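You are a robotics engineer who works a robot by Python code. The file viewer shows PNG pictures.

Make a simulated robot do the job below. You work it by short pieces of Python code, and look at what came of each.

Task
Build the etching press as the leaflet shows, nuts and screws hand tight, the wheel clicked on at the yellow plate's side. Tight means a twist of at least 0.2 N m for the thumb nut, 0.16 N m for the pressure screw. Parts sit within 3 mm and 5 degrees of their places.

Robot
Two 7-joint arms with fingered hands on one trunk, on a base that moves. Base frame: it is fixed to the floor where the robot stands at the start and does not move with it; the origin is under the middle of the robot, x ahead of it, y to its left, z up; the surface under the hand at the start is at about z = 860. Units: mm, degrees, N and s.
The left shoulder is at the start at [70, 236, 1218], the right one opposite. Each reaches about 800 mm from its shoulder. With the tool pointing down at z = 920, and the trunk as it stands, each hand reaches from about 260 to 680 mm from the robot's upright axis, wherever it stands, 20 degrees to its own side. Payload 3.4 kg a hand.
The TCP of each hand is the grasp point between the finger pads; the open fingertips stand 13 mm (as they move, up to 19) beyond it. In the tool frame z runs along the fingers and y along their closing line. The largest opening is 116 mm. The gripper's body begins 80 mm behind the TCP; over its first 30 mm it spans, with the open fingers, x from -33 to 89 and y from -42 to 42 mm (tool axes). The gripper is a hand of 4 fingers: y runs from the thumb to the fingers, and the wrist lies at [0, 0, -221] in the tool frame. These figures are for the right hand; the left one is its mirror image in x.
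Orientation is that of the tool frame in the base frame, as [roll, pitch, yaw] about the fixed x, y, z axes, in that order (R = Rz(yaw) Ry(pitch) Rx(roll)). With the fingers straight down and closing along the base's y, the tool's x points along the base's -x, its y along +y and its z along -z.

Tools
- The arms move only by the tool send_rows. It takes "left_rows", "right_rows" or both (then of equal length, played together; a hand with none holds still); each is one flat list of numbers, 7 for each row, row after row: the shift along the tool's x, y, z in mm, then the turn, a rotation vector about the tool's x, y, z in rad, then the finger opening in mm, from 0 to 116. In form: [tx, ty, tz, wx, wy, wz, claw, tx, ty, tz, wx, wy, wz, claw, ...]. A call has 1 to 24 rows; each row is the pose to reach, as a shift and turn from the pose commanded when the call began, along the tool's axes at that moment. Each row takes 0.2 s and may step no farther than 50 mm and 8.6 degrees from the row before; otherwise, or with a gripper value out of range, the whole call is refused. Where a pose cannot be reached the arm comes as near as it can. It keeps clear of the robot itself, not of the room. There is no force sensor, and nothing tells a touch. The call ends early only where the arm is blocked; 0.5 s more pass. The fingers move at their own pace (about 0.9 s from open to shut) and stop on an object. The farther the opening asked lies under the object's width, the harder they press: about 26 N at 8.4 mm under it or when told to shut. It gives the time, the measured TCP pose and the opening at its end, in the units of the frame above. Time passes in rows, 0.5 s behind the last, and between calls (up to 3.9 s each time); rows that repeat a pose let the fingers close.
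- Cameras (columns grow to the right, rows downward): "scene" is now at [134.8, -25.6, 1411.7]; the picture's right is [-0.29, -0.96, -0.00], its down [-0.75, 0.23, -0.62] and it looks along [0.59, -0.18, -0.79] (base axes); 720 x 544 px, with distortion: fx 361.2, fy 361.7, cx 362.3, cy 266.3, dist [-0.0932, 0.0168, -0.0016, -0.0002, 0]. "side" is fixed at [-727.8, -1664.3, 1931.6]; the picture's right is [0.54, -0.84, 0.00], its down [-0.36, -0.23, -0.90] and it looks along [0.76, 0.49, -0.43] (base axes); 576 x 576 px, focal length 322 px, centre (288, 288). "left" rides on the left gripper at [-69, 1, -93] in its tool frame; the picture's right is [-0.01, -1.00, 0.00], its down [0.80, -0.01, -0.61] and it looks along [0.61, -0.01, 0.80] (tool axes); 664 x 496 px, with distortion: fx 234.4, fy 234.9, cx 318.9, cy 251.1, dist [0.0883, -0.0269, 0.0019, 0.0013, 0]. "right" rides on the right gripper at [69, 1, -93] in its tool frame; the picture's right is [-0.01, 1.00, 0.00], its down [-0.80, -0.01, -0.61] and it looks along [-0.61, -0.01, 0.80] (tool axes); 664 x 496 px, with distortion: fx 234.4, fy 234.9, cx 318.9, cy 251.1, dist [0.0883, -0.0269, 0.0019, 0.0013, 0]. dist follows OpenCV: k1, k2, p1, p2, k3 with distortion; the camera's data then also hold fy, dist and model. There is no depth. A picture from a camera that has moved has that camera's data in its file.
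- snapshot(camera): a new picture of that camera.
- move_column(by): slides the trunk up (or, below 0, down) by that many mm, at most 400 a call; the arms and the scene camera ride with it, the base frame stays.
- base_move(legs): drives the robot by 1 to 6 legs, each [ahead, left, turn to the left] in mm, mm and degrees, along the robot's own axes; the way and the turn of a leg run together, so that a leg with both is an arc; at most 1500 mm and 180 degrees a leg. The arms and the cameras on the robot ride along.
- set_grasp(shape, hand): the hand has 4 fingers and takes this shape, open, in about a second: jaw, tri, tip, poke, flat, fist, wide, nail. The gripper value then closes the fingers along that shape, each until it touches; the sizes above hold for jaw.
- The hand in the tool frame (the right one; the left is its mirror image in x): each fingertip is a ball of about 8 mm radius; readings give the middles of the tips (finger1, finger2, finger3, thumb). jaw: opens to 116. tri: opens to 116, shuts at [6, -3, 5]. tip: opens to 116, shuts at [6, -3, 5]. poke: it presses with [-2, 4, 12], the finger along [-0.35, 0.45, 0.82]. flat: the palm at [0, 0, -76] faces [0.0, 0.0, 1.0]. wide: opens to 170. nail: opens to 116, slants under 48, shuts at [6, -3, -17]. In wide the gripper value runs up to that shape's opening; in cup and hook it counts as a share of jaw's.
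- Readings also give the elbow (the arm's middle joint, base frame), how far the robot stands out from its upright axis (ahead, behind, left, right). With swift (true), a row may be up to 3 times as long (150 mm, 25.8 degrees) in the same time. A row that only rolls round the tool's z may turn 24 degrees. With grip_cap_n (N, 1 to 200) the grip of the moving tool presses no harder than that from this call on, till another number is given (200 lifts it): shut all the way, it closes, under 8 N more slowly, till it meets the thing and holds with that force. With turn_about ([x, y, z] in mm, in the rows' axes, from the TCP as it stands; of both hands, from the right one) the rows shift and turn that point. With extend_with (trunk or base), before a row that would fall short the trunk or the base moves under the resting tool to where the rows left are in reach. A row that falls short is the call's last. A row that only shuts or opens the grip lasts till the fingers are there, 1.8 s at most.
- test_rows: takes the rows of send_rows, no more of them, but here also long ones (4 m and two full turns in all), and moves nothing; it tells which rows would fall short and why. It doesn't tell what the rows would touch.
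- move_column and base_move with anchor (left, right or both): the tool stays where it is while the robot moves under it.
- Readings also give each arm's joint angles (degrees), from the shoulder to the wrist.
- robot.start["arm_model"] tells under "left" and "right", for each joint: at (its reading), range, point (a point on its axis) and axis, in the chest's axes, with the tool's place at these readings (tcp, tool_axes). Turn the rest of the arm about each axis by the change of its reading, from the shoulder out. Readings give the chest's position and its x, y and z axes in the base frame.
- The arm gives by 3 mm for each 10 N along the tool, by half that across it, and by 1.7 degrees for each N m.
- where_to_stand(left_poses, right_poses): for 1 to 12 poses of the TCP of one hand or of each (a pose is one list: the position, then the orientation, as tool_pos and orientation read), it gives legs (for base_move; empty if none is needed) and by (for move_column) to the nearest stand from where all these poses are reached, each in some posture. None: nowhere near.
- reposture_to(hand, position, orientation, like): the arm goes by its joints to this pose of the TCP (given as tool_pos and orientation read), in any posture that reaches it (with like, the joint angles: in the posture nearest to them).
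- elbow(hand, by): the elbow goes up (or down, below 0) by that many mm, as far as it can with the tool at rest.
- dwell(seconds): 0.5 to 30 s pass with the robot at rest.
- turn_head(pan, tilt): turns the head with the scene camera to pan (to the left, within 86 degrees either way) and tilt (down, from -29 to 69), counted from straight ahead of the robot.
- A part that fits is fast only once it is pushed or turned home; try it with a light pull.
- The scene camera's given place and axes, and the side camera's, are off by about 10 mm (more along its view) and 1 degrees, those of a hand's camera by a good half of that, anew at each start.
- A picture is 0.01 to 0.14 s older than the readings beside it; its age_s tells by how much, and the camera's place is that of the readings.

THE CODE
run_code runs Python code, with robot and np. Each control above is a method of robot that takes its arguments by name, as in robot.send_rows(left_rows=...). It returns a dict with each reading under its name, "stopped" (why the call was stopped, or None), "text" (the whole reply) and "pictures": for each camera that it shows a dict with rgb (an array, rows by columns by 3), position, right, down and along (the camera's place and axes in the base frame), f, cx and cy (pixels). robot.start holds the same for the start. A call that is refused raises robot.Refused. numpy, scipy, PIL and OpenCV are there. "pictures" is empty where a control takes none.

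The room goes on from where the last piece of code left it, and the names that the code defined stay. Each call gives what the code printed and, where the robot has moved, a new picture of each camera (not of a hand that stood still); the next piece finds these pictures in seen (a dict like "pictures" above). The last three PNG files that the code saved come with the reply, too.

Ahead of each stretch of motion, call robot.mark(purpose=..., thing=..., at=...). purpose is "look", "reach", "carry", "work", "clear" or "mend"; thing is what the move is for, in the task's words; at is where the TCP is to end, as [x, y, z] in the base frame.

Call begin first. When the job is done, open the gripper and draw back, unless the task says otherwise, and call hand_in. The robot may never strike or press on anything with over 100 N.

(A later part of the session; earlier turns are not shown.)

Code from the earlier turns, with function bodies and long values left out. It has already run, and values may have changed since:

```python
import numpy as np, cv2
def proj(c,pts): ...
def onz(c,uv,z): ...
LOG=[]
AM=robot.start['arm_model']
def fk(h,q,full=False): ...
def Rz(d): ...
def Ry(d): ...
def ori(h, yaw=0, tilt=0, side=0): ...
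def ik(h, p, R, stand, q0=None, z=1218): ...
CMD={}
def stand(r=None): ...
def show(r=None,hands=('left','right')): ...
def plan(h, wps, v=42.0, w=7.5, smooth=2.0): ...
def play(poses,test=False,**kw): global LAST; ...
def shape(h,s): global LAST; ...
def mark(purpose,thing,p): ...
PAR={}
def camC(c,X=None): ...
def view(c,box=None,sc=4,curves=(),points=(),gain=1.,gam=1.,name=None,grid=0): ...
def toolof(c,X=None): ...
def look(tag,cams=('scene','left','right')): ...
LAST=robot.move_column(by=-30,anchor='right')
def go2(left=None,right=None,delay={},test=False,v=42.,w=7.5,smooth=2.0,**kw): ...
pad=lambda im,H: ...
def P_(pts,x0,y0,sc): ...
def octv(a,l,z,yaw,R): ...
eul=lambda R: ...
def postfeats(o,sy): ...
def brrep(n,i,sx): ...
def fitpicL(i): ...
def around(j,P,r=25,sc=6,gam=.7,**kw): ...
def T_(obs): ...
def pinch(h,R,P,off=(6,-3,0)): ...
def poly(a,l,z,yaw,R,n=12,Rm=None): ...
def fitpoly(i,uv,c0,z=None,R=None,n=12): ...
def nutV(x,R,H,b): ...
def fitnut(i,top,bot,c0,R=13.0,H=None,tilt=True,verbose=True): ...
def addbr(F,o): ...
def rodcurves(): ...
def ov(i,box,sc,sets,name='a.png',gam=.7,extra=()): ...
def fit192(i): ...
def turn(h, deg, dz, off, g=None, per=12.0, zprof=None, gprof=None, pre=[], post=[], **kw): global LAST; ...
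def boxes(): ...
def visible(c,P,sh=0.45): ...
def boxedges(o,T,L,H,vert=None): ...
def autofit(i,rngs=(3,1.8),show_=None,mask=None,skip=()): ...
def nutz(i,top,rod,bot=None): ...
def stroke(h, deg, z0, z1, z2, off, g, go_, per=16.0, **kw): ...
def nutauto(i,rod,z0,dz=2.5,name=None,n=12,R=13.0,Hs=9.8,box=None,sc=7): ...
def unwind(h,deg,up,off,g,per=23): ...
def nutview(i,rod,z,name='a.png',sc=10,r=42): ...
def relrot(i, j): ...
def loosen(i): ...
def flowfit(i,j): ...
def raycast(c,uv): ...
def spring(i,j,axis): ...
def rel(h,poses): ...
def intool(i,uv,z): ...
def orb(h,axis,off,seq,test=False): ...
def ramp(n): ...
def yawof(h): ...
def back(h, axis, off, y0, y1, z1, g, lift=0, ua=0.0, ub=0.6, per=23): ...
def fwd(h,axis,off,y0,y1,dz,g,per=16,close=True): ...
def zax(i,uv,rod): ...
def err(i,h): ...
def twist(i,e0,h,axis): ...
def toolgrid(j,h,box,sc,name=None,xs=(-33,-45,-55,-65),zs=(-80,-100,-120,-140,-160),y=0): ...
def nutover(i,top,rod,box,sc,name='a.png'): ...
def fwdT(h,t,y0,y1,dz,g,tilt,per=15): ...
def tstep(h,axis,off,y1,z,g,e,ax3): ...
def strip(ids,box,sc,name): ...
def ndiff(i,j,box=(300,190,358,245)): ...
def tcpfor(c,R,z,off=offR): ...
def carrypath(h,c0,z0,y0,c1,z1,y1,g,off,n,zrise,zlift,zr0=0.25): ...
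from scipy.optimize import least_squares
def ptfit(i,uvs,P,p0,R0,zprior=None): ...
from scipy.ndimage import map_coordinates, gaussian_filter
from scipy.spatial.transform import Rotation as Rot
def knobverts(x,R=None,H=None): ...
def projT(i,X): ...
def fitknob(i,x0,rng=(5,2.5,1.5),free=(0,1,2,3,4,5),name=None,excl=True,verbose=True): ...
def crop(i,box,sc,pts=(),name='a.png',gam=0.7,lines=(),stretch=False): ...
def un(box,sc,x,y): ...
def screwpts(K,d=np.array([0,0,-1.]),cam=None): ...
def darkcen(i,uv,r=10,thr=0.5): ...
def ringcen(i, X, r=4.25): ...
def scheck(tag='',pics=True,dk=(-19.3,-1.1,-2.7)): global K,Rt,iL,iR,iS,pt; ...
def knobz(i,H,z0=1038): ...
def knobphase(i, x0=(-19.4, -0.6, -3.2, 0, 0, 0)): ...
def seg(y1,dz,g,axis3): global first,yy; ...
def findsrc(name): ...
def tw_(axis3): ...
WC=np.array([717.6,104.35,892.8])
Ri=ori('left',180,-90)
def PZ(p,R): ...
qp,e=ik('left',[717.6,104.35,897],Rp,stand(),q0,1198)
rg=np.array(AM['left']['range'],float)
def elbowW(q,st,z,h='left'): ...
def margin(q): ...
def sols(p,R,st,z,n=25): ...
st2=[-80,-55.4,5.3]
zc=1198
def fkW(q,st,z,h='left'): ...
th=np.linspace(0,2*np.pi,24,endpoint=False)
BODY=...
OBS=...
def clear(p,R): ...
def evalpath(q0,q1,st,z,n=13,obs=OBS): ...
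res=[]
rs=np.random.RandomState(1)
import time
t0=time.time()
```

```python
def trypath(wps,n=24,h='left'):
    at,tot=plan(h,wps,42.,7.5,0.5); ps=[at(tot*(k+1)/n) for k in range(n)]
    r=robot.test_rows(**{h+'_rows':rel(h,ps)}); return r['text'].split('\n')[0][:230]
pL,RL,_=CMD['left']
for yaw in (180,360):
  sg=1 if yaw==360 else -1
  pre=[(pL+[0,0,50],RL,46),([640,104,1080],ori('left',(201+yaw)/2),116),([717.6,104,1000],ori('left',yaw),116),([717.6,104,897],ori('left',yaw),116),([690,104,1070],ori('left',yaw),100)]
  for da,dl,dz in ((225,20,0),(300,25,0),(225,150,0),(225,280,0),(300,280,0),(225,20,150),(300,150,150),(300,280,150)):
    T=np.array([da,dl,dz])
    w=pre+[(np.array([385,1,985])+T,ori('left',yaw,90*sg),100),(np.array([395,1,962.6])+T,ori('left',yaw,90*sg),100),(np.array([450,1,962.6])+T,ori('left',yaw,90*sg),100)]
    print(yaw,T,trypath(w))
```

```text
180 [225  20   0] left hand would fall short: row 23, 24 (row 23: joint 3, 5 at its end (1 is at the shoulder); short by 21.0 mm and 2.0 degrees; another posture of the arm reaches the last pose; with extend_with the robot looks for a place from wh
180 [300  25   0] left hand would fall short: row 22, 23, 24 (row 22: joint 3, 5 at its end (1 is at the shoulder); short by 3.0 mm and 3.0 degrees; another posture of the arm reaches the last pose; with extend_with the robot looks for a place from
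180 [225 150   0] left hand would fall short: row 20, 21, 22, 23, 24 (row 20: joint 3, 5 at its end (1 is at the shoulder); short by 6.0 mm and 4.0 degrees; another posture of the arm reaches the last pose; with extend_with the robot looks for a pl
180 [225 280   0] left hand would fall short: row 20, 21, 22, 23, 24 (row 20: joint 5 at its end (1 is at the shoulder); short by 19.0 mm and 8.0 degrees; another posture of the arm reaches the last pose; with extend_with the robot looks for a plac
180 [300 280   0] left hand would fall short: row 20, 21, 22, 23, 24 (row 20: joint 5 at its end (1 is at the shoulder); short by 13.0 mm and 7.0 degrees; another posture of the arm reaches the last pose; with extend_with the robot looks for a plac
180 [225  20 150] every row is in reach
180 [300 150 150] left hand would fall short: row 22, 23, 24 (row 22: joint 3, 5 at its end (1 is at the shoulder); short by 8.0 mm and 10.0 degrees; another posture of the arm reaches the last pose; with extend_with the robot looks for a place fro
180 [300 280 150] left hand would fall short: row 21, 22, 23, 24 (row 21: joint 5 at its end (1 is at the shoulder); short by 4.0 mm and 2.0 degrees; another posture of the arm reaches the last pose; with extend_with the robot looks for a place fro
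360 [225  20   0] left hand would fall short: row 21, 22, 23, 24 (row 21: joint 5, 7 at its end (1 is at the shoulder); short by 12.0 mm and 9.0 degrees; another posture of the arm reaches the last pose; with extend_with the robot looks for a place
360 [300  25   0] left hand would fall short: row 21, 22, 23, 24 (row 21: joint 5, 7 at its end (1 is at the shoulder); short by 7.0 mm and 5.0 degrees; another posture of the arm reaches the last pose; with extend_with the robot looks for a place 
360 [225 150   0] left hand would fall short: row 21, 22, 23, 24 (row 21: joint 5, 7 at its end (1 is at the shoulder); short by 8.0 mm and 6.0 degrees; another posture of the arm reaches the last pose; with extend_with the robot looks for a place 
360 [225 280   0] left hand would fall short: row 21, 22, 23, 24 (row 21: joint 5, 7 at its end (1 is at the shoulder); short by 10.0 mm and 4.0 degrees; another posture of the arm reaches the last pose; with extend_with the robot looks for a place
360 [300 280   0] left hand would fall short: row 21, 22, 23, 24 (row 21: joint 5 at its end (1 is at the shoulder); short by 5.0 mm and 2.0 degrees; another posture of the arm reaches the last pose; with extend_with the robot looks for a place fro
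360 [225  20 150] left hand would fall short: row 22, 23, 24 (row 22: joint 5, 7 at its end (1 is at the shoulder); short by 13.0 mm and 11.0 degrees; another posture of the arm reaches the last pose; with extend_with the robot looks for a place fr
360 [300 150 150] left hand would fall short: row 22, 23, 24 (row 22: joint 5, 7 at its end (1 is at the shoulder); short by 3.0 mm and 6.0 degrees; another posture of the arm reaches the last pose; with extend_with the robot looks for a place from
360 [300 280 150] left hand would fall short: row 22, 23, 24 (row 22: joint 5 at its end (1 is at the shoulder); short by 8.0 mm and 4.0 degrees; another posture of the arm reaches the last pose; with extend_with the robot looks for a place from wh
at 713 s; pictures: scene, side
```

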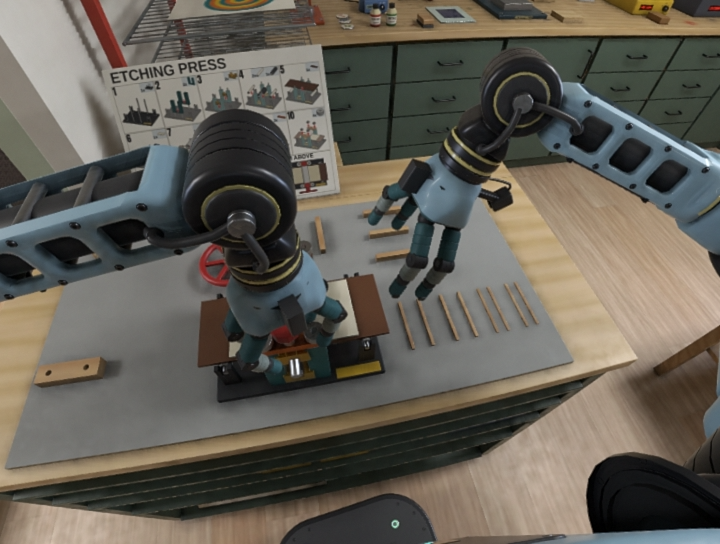

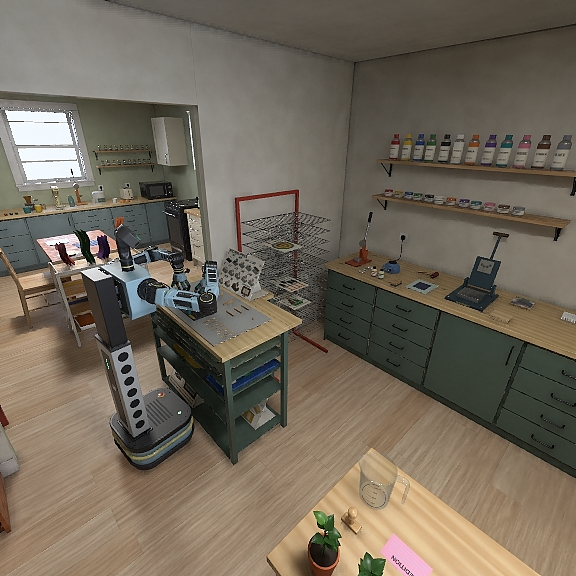

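```python
from scipy.optimize import minimize
def bestmargin(p,R,st,z,q0):
    best=None
    for j3 in (-60,-80,-100,-120,-135):
        q=q0.copy(); q[2]=j3
        for it in range(2): q,e=ik('left',p,R,st,q,z)
        if e<0.5 and q[5]>0 and q[4]<0 and (best is None or margin(q)>margin(best)): best=q
    return best
qg=np.array([100,-5,-120,100,-150,80,40.])
for da in (150,225,300):
  for dl in (-60,20,120):
    row=[]
    for dz in (150,250,350):
        st=[125-da,-36.4-dl,5.3]; b=[bestmargin([a,1,962.6],Ri,st,1198-dz,qg) for a in (385,450)]
        row.append('%s %s'%([None if q is None else round(margin(q)) for q in b], '' if b[1] is None else np.round(b[1]).astype(int)))
    print(da,dl,' | '.join(row))
```

```text
150 -60 [1, 9] [ 117   -7 -121  119 -155  104   43] | [4, 17] [ 129    1 -109  122 -146   98   32] | [12, 23] [ 137    8  -99  117 -136   92   20]
150 20 [1, 2] [ 122    5 -129  133 -162  103   47] | [None, 8] [ 133   17 -116  136 -151   94   35] | [5, 14] [ 122   27  -90  130 -148   96    7]
150 120 [None, None]  | [None, None]  | [None, 2] [ 105   51  -75  142 -153   88   -8]
225 -60 [8, 6] [ 117   -6 -125  107 -158   91   41] | [17, 14] [ 127    1 -116  109 -150   85   31] | [25, 24] [ 135    6 -107  105 -140   80   18]
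225 20 [2, 1] [ 123    5 -134  119 -163   88   48] | [10, 9] [ 132   15 -122  122 -155   82   34] | [15, 21] [ 140   21 -113  117 -143   75   20]
225 120 [None, None]  | [None, 1] [ 149   24 -144  132 -163   70   46] | [4, 15] [ 146   40 -123  127 -149   65   17]
300 -60 [5, 4] [ 114   -8 -129   91 -160   77   40] | [14, 12] [ 124   -2 -121   93 -152   73   29] | [23, 22] [ 132    2 -113   89 -142   68   16]
300 20 [1, 1] [ 122    1 -139  103 -163   75   50] | [8, 6] [ 128   11 -126  105 -158   70   33] | [20, 18] [ 136   15 -119  101 -146   63   19]
300 120 [None, None]  | [1, None]  | [14, 12] [ 142   31 -128  110 -152   54   20]
at 713 s; pictures: none, as the robot has not moved
```

```python
view(LOG[350],(270,80,350,160),10,name='a.png',gam=0.7)
view(LOG[332],(30,0,240,180),5,name='b.png',gam=0.7)
view(LOG[347],(290,85,380,175),9,name='c.png',gam=0.7)
print([ (k,L_['name'],L_['tag']) for k,L_ in (LOG.items() if isinstance(LOG,dict) else enumerate(LOG)) if 'leaf' in str(L_['tag']).lower()])
```

```text
a.png pic 350 x0,y0,sc 270 80 10
b.png pic 332 x0,y0,sc 30 0 5
c.png pic 347 x0,y0,sc 290 85 9
[]
at 713 s; pictures: a.png, b.png, c.png
```

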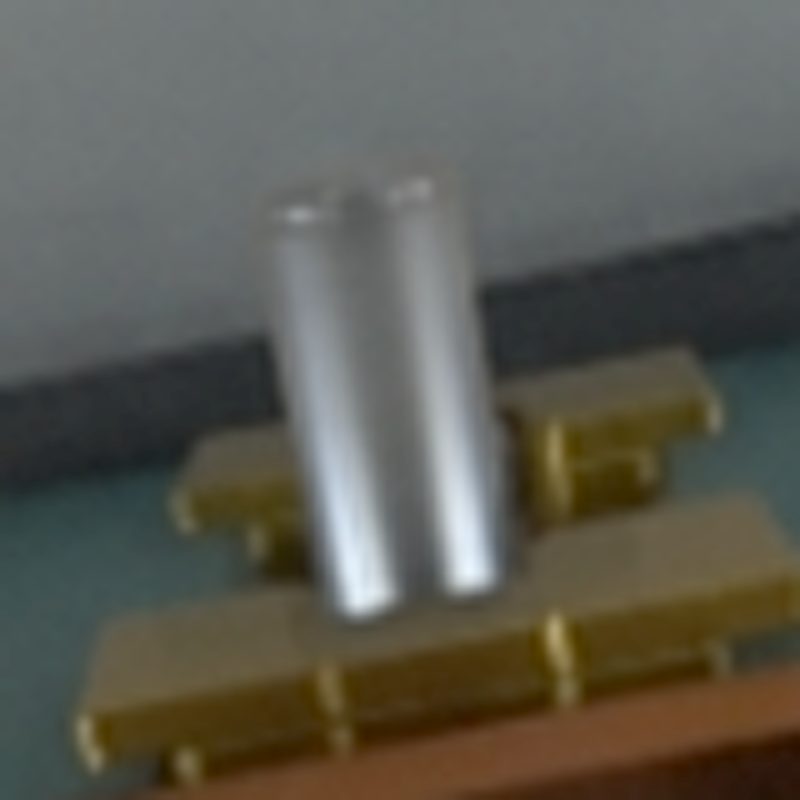

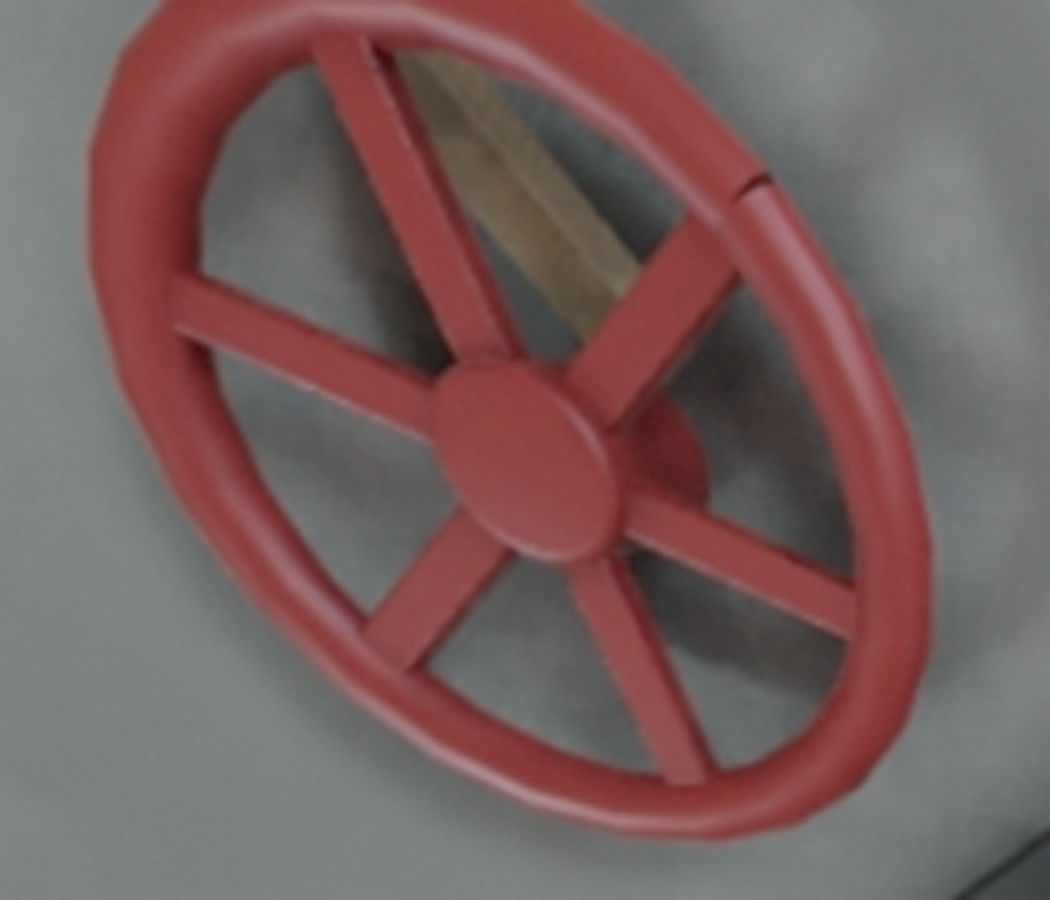

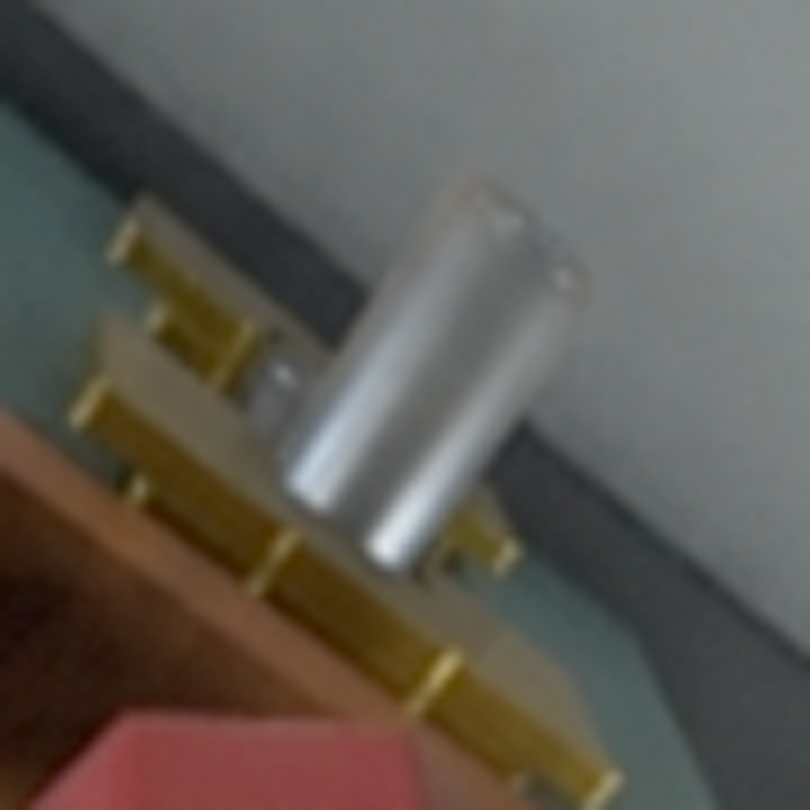

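```python
c=camC(LOG[332])
for x,y in ((345,45),(715,240),(855,615),(690,783),(392,645),(175,300)):
    P=onz(c,un((30,0),5,x,y),895.5)[0]; print(np.round(P[:2]-WC[:2],1), round(np.degrees(np.arctan2(*(P[:2]-WC[:2])[::-1])),1))
print('hub top',onz(c,un((30,0),5,528,463),896.5)[0], [np.round(onz(c,un((30,0),5,x,y),896.5)[0],1) for x,y in ((435,420),(620,500),(490,362),(565,562))])
print({k:round(v,2) for k,v in PAR.items() if k.startswith(('WH','wh','RS','rs'))})
def shaftpts(c,l=1.1,z=962.6,r=5.8,a0=447,a1=468):
    P=[]
    for a in np.linspace(a0,a1,5):
        X=np.array([a,l,z]); v=X-c['position']; s=np.cross(v,[1,0,0]); s/=np.linalg.norm(s); P+=[X+r*s,X-r*s]
    t=np.linspace(0,2*np.pi,12,endpoint=False); P+=list(np.c_[a0+0*t,l+r*np.cos(t),z+r*np.sin(t)])
    return np.array(P)
c=camC(LOG[365]); crop(365,(380,228,415,255),24,list(proj(c,shaftpts(c))),'a.png',stretch=True,gam=0.8)
c=camC(LOG[350]); crop(350,(285,88,335,150),14,list(proj(c,shaftpts(c))),'b.png',stretch=True,gam=0.8)
c=camC(LOG[347]); crop(347,(310,95,365,155),14,list(proj(c,shaftpts(c))),'c.png',stretch=True,gam=0.8)
```

```text
[ 39.  -22.1] -29.5
[  0.8 -46.1] -89.0
[-40.  -25.1] -147.9
[-42.4  21.3] 153.3
[-3.4 43.1] 94.5
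[37.7 24.6] 33.2
hub top [716.93 104.28 896.5 ] [array([727.2, 110.9, 896.5]), array([706.8,  96.8, 896.5]), array([726.9,  97.3, 896.5]), array([706.4, 111.8, 896.5])]
{'rs_B': np.float64(105.33), 'rs_R': np.float64(19.88), 'rs_r': np.float64(5.67), 'rs_N': np.float64(101.71), 'rs_F': np.float64(78.3), 'RS_a': np.float64(538.24), 'RS_l': np.float64(-268.04), 'RS_z': np.float64(889.75), 'RS_yaw': np.float64(-0.12), 'WH_a': np.float64(717.59), 'WH_l': np.float64(104.35), 'WH_z': np.float64(892.82), 'WH_yaw': 0.0, 'wh_R': np.float64(51.82), 'wh_r': np.float64(5.58)}
at 713 s; pictures: a.png, b.png, c.png
```

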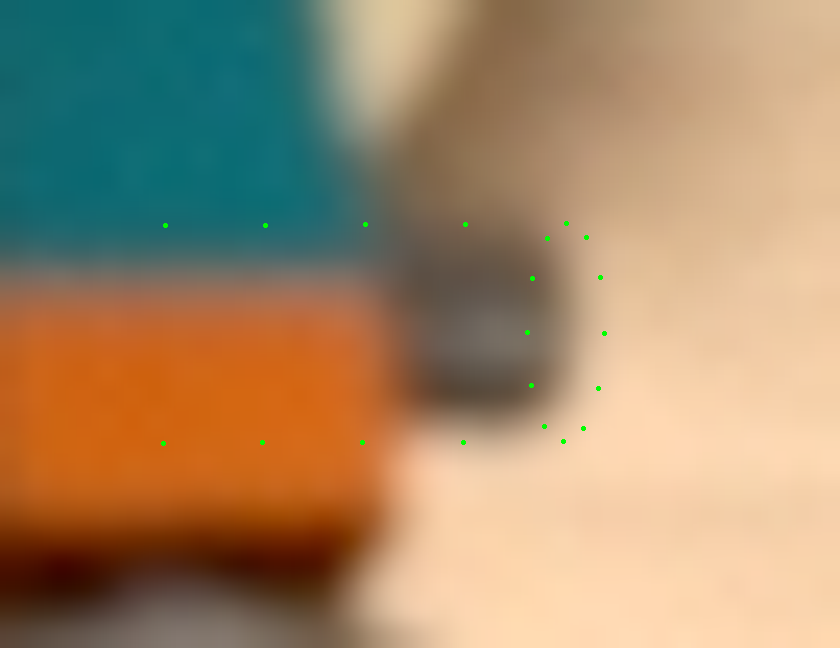

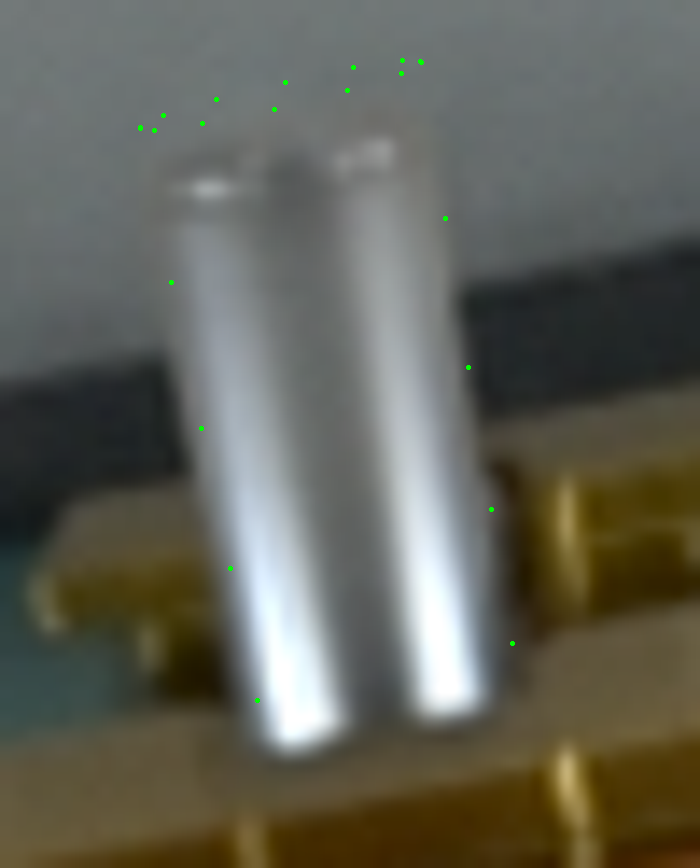

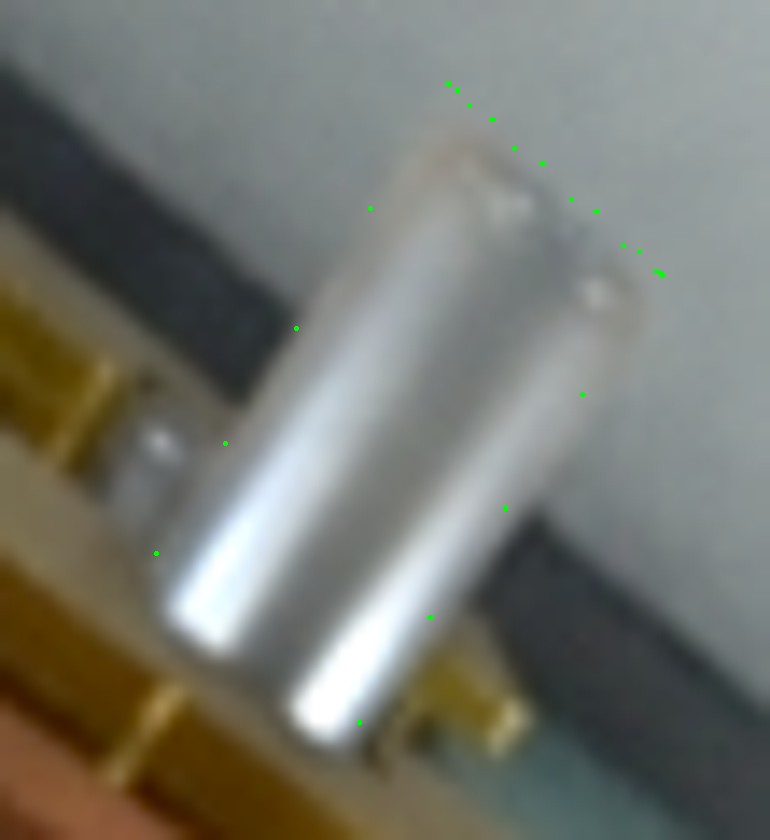

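```python
pL,RL,_=CMD['left']
pre=[([717.6,104,1000],ori('left',180),116),([690,104,1075],ori('left',180),100)]
for da,dl,dz in ((200,-60,150),(200,-60,200),(200,-120,150),(200,-120,200),(200,-60,250),(250,-120,150),(250,-120,200),(160,-120,200),(200,-180,150)):
    T=np.array([da,dl,dz]); out=[]
    for tail in (0,4,8):
        w=pre+[(np.array([385,30,985])+T,ori('left',180,-88),100),(np.array([390,1,962.6])+T,Ri,100),(np.array([390,1,962.6])+T,Rz(tail)@Ry(-tail)@Ri,100),(np.array([452,1,962.6])+T,Rz(tail)@Ry(-tail)@Ri,100)]
        s=trypath(w); out.append('ok' if s.startswith('every') else s[28:95])
    print(T,out)
```

```text
[200 -60 150] ['ok', 'ok', 'ok']
[200 -60 200] ['ok', 'ok', 'ok']
[ 200 -120  150] ['ok', 'row 24 (row 24: the arm would meet the other arm; short by 12.0 mm ', 'row 24 (row 24: the arm would meet the other arm; short by 19.0 mm ']
[ 200 -120  200] ['ok', 'ok', 'ok']
[200 -60 250] ['ok', 'ok', 'ok']
[ 250 -120  150] ['row 23, 24 (row 23: the arm would meet the other arm; short by 14.0', 'row 23, 24 (row 23: the arm would meet the other arm; short by 28.0', 'row 22, 23, 24 (row 22: the arm would meet the other arm; short by ']
[ 250 -120  200] ['ok', 'row 24 (row 24: the arm would meet the other arm; short by 22.0 mm ', 'row 23, 24 (row 23: the arm would meet the other arm; short by 15.0']
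[ 160 -120  200] ['ok', 'ok', "row 22 (row 22: the arm would meet the robot's body; short by 0.0 m"]
[ 200 -180  150] ['row 24 (row 24: the arm would meet the other arm; short by 6.0 mm a', "row 22, 23, 24 (row 22: the arm would meet the robot's body; short ", "row 21, 22, 23, 24 (row 21: the arm would meet the robot's body; sh"]
at 713 s; pictures: scene, side
```

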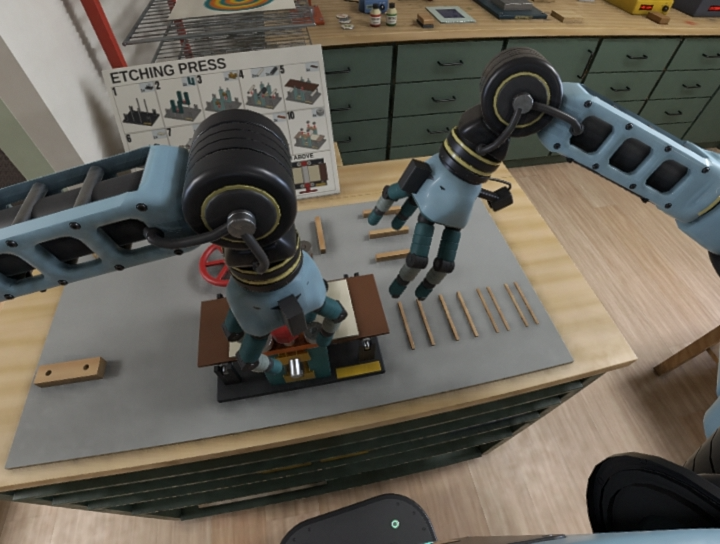

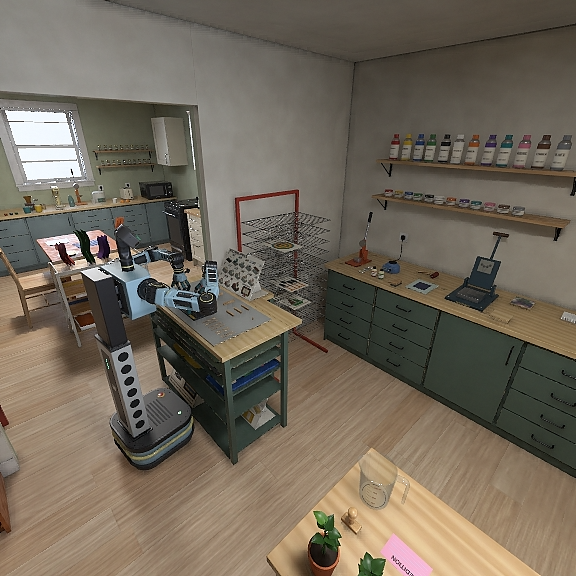

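```python
pL,RL,_=CMD['left']; Rp=ori('left',180)
pW=np.array([717.6+1.2,104.35-1.3,921.])
wl=[(pL+[0,0,38],RL,50,30),(np.array([610,85,1078.]),ori('left',188),90),(np.array([pW[0]-6,pW[1],1010.]),Rp,116),(pW+[0,0,30],Rp,116),(pW,Rp,116,18)]
wr=[(np.array([470,-320,1100.]),ori('right',60,5),40)]
go2(left=wl,right=wr,test=True)
mark('reach','wheel',[pW[0],pW[1],896])
go2(left=wl,right=wr)
shape('left','jaw')
show()
iL=look('s',['left'])['left']
view(LOG[iL],(130,40,510,320),3,name='a.png',gam=0.8)
```

```text
every row is in reach
left fingertips at the last pose, as now bent (base frame): [[748.0, -46.0, 918.0], [711.0, -39.0, 918.0], [696.0, -97.0, 918.0], [732.0, -107.0, 918.0]]
right fingertips at the last pose, as now bent (base frame): [[323.0, -398.0, 1093.0], [349.0, -370.0, 1097.0], [433.0, -451.0, 1097.0], [407.0, -479.0, 1094.0]]
left pos [718.8 103.9 921.4] z [ 0.  0. -1.] y [0. 1. 0.] gap 116.4 | vs cmd [0.  0.8 0.4] [ 0.1 -0.   0. ] q [84, 7, -88, 44, -95, 86, -59]
right pos [ 471.2 -321.1 1099.3] z [ 0.04  0.08 -1.  ] y [-0.87  0.5   0.  ] gap 39.4 | vs cmd [ 1.2 -1.1 -0.7] [0.19 0.12 0.12] q [79, 93, -51, 133, -69, 105, 80]
t 717.9 stand [125.1 -36.4   5.3] chest z 1193.7 stopped None
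s {'left': 367}
a.png pic 367 x0,y0,sc 130 40 3
at 718 s; pictures: scene, right, left, side, a.png
```

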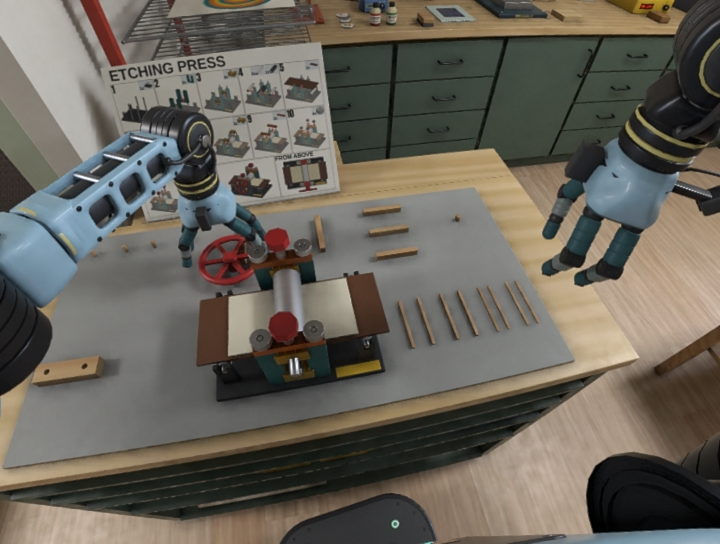

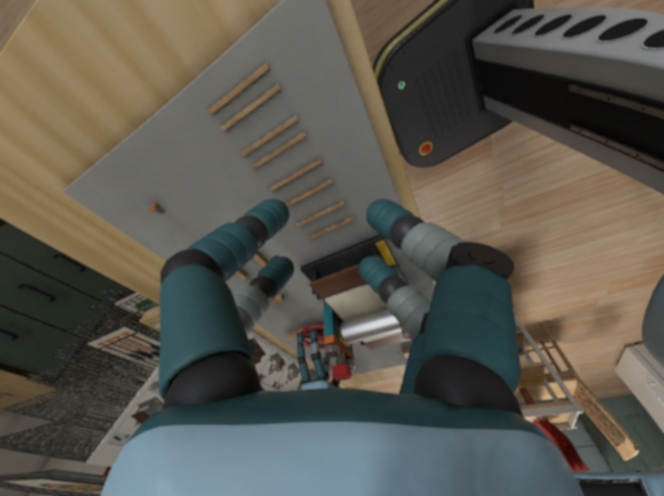

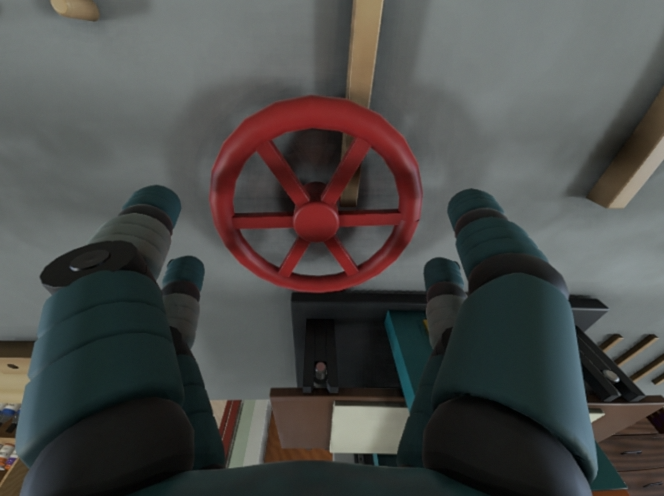

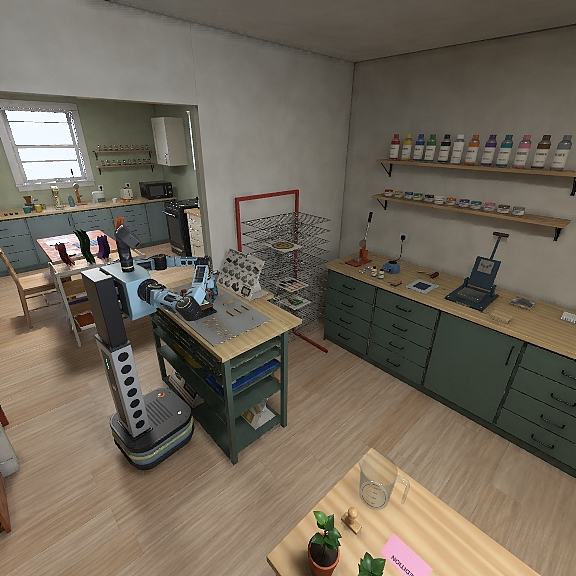

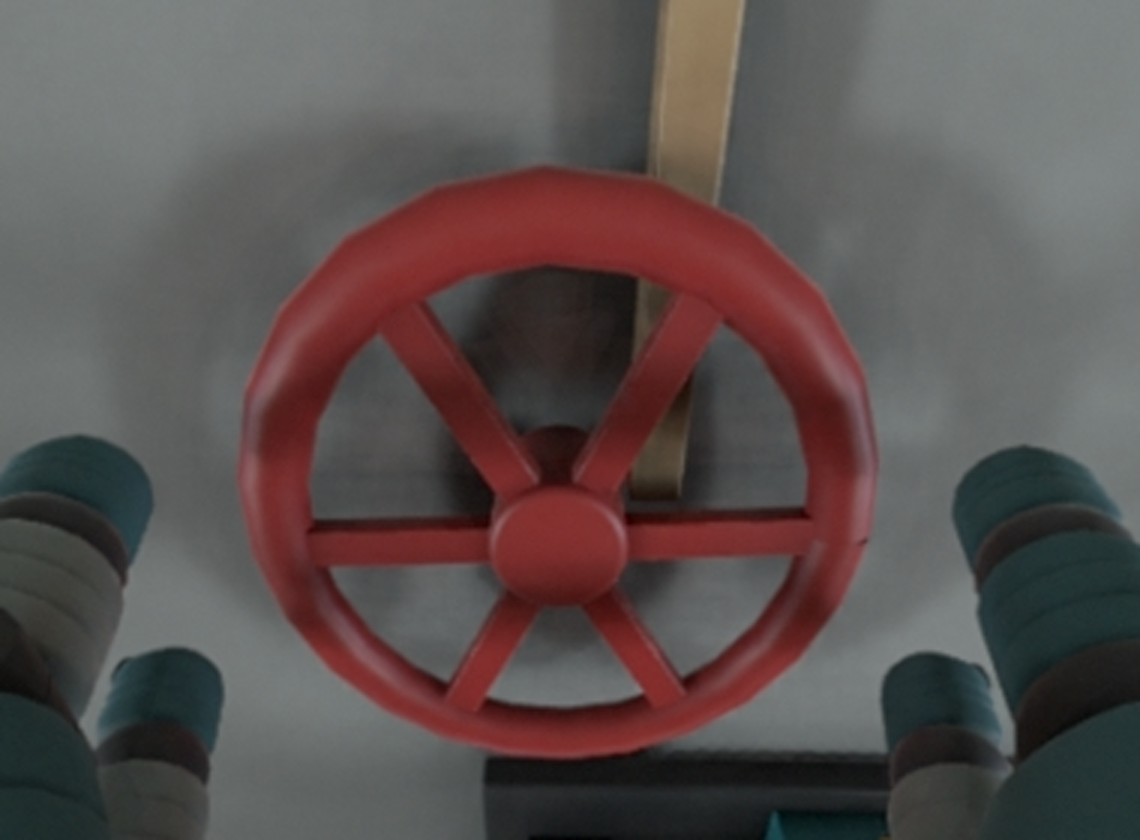

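```python
CAMT=None
def camT(i):
    c=camC(LOG[i]); p,R=toolof(LOG[i]); return R.T@(np.array(c['position'])-p)
def wheelpts(x,C,n=96):
    Q=Rot.from_rotvec(np.radians([x[3],x[4],0])).as_matrix(); th=np.linspace(0,2*np.pi,n,endpoint=False)
    rad=np.c_[np.cos(th),np.sin(th),0*th]@Q.T; tan=np.c_[-np.sin(th),np.cos(th),0*th]@Q.T
    M=np.array(x[:3])+rad*x[5]; nn=np.cross(tan,M-C); nn/=np.linalg.norm(nn,axis=1)[:,None]; nn*=np.sign((nn*rad).sum(1))[:,None]
    return M+nn*x[6],M-nn*x[6],M,Q
def fitwheel(i,x0,free=(0,1,2,3,4),rng=(6,3,1.5),name=None,box=(130,40,510,340),sc=3,verbose=True,thr=0.35):
    im=LOG[i]['rgb'].astype(float); red=(im[...,0]-0.5*(im[...,1]+im[...,2]))/(im.sum(2)+30)*3; teal=(im[...,2]-im[...,0])/(im.sum(2)+30)*3
    gb=im[...,0]-0.5*(im[...,1]+im[...,2])
    C=camT(i); x=np.array(x0,float)
    for r in rng:
        O,I_,M,_=wheelpts(x,C); um=projT(i,M)[:,:2]; S=[]
        for w,E in enumerate((O,I_)):
            ue=projT(i,E)[:,:2]
            for k in range(len(E)):
                tn=ue[(k+1)%len(E)]-ue[k-1]; n=np.array([tn[1],-tn[0]]); n/=np.linalg.norm(n)
                if n@(ue[k]-um[k])<0: n=-n
                s=np.arange(-r-2,r+2.01,0.25); P=ue[k]+s[:,None]*n
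                v=map_coordinates(red,[P[:,1],P[:,0]],order=1)
                if map_coordinates(teal,[P[-4:,1],P[-4:,0]],order=1).max()>0.22: continue
                hi,lo=v[:4].mean(),v[-4:].mean()
                if hi<thr or lo>0.2 or hi-lo<0.25: continue
                v=map_coordinates(gb,[P[:,1],P[:,0]],order=1); hi,lo=v[:4].mean(),v[-4:].mean(); m=(hi+lo)/2
                kk=np.where((v[:-1]>=m)&(v[1:]<m))[0]
                if len(kk)!=1: continue
                kk=kk[0]; S.append((w,k,ue[k]+(s[kk]+0.25*(v[kk]-m)/(v[kk]-v[kk+1]))*n,n))
        def f(y):
            xx=x.copy(); xx[list(free)]=y; O,I_,_,_=wheelpts(xx,C); U=[projT(i,O)[:,:2],projT(i,I_)[:,:2]]
            return np.array([(U[w][k]-q)@n for w,k,q,n in S])
        s=least_squares(f,x[list(free)],loss='soft_l1',f_scale=0.4); x[list(free)]=s.x
    rms=np.sqrt(np.mean(s.fun**2)); sd=np.sqrt(np.diag(np.linalg.pinv(s.jac.T@s.jac)))*max(0.15,rms)
    if verbose: print('wheel',np.round(x,2),'sd',np.round(sd,2),'rms',round(rms,2),'n',len(S))
    if name: crop(i,box,sc,[q for _,_,q,_ in S],name,gam=0.75)
    return x
xw=fitwheel(iL,[1,0,28.6,0,0,51.8,5.6],free=(0,1,2,6),name='a.png')
xw2=fitwheel(iL,xw,free=(0,1,2,3,4,6))
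print(LAST['left_fingertips'], toolof(LOG[iL])[0])
print('hub',intool(iL,un((130,40),3,558,545),xw[2]-3.7))
```

```text
wheel [ 1.34 -0.4  28.89  0.    0.   51.8   5.75] sd [0.03 0.02 0.04 0.02] rms 0.3 n 157
wheel [ 1.34 -0.4  28.86  0.   -0.07 51.8   5.75] sd [0.03 0.03 0.06 0.09 0.1  0.02] rms 0.3 n 157
[[-19.8, 65.9, 4.6], [19.0, 65.4, 4.7], [19.0, -65.6, 4.4], [-19.0, -65.6, 5.1]] [718.69 103.77 921.84]
hub [ 0.54 -0.25 25.19]
at 718 s; pictures: a.png
```

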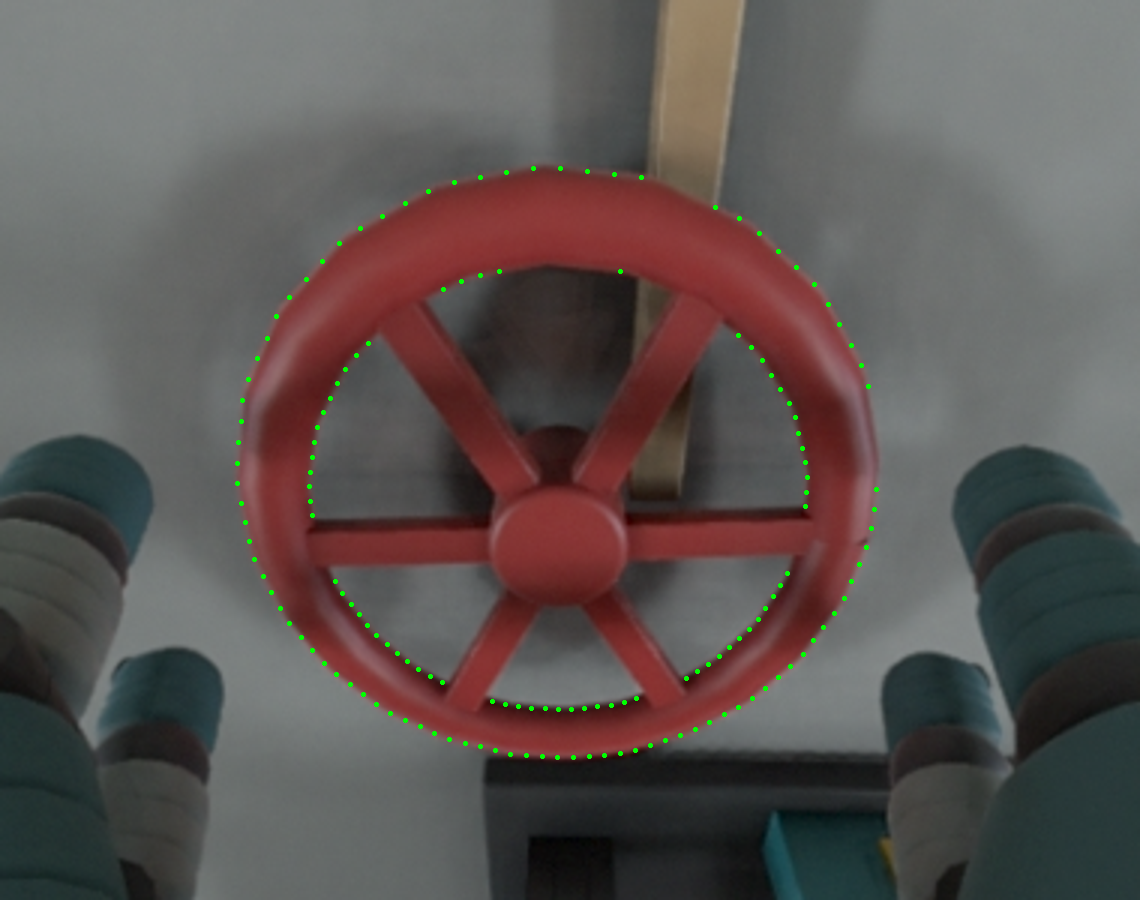

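```python
pL,RL,_=CMD['left']
pg=pL+RL@np.array([1.3,-0.3,24.9])
play({'left':[(pg+[0,0,d],RL,116) for d in (19,12,6,2,0)]})
show(hands=['left'])
iL=look('s',['left'])['left']
xw=fitwheel(iL,[0,0,4,0,0,51.8,5.75],free=(0,1,2,3,4),name='a.png',box=(110,40,530,360))
```

```text
left pos [717.5 104.3 898. ] z [-0.  0. -1.] y [0. 1. 0.] gap 116.4 | vs cmd [-0.   1.5  1.9] [ 0.1  0.1 -0. ] q [82, 6, -89, 42, -96, 84, -59]
t 719.4 stand [125.1 -36.4   5.3] chest z 1193.7 stopped None
s {'left': 368}
wheel [ 0.01  0.03  4.43  0.05 -0.01 51.8   5.75] sd [0.03 0.04 0.07 0.1  0.1 ] rms 0.42 n 157
at 719 s; pictures: scene, left, side, a.png
```

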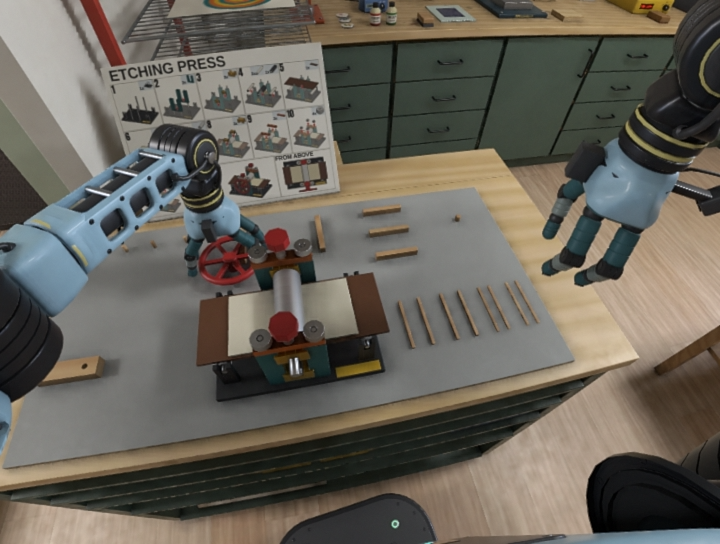

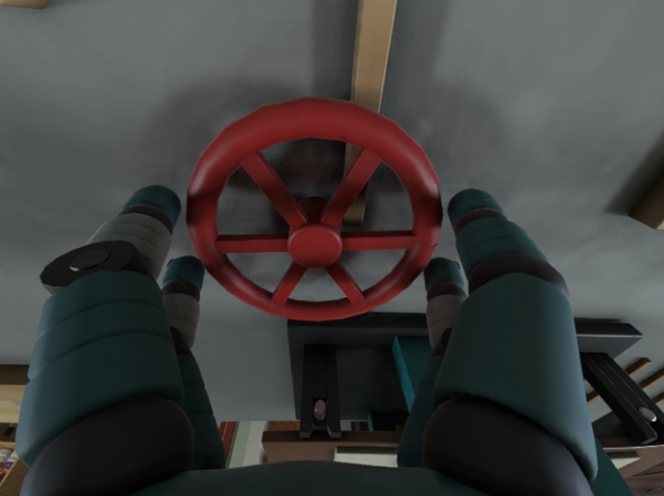

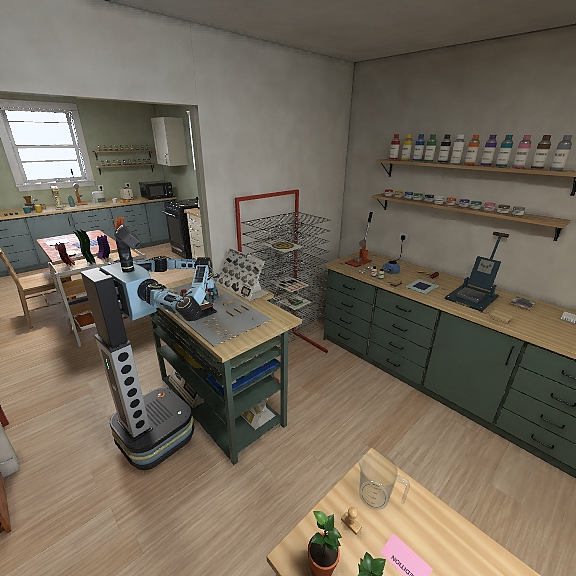

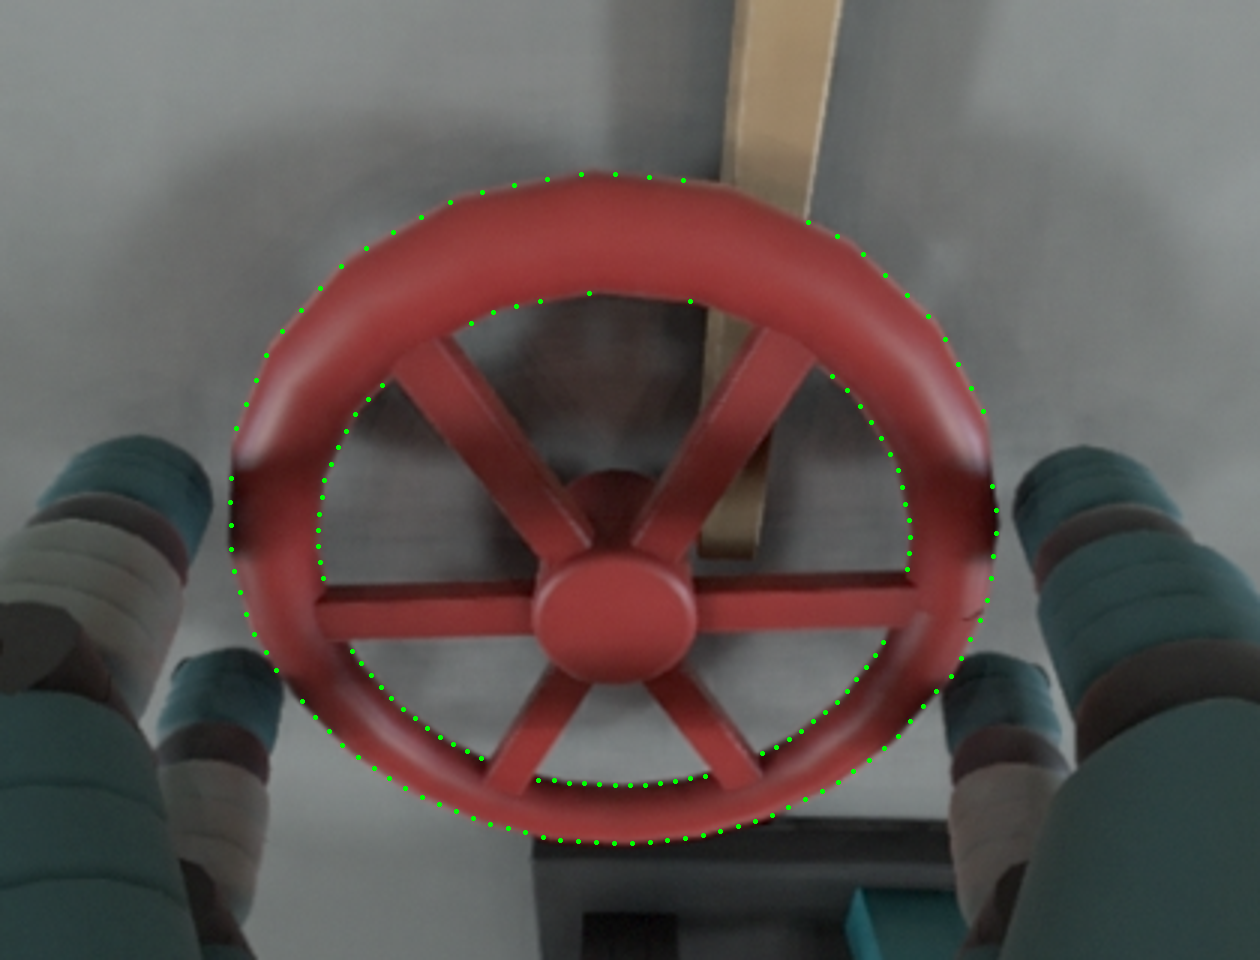

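```python
pL,RL,_=CMD['left']; pg=pL+[0,0,-1.2]
play({'left':[(pg,RL,g) for g in (112,107,101,95,95,95)]})
show(hands=['left']); print(LAST['left_fingertips'])
iL=look('s',['left'])['left']
xw=fitwheel(iL,[0,0,3.3,0,0,51.8,5.75],name='a.png',box=(110,40,530,360))
```

```text
left pos [717.  104.  898.1] z [ 0.  0. -1.] y [0. 1. 0.] gap 112.9 | vs cmd [-0.5  1.2  3.2] [ 0.1 -0.   0. ] q [82, 6, -89, 42, -96, 84, -59]
t 720.8 stand [125.1 -36.4   5.3] chest z 1193.7 stopped None
[[-18.7, 60.2, 6.1], [19.1, 60.5, 6.0], [19.8, -60.2, 7.1], [-20.2, -59.5, 5.7]]
s {'left': 369}
wheel [-0.16  0.18  4.4   0.06 -0.18 51.8   5.75] sd [0.03 0.04 0.06 0.1  0.1 ] rms 0.4 n 144
at 721 s; pictures: scene, left, side, a.png
```

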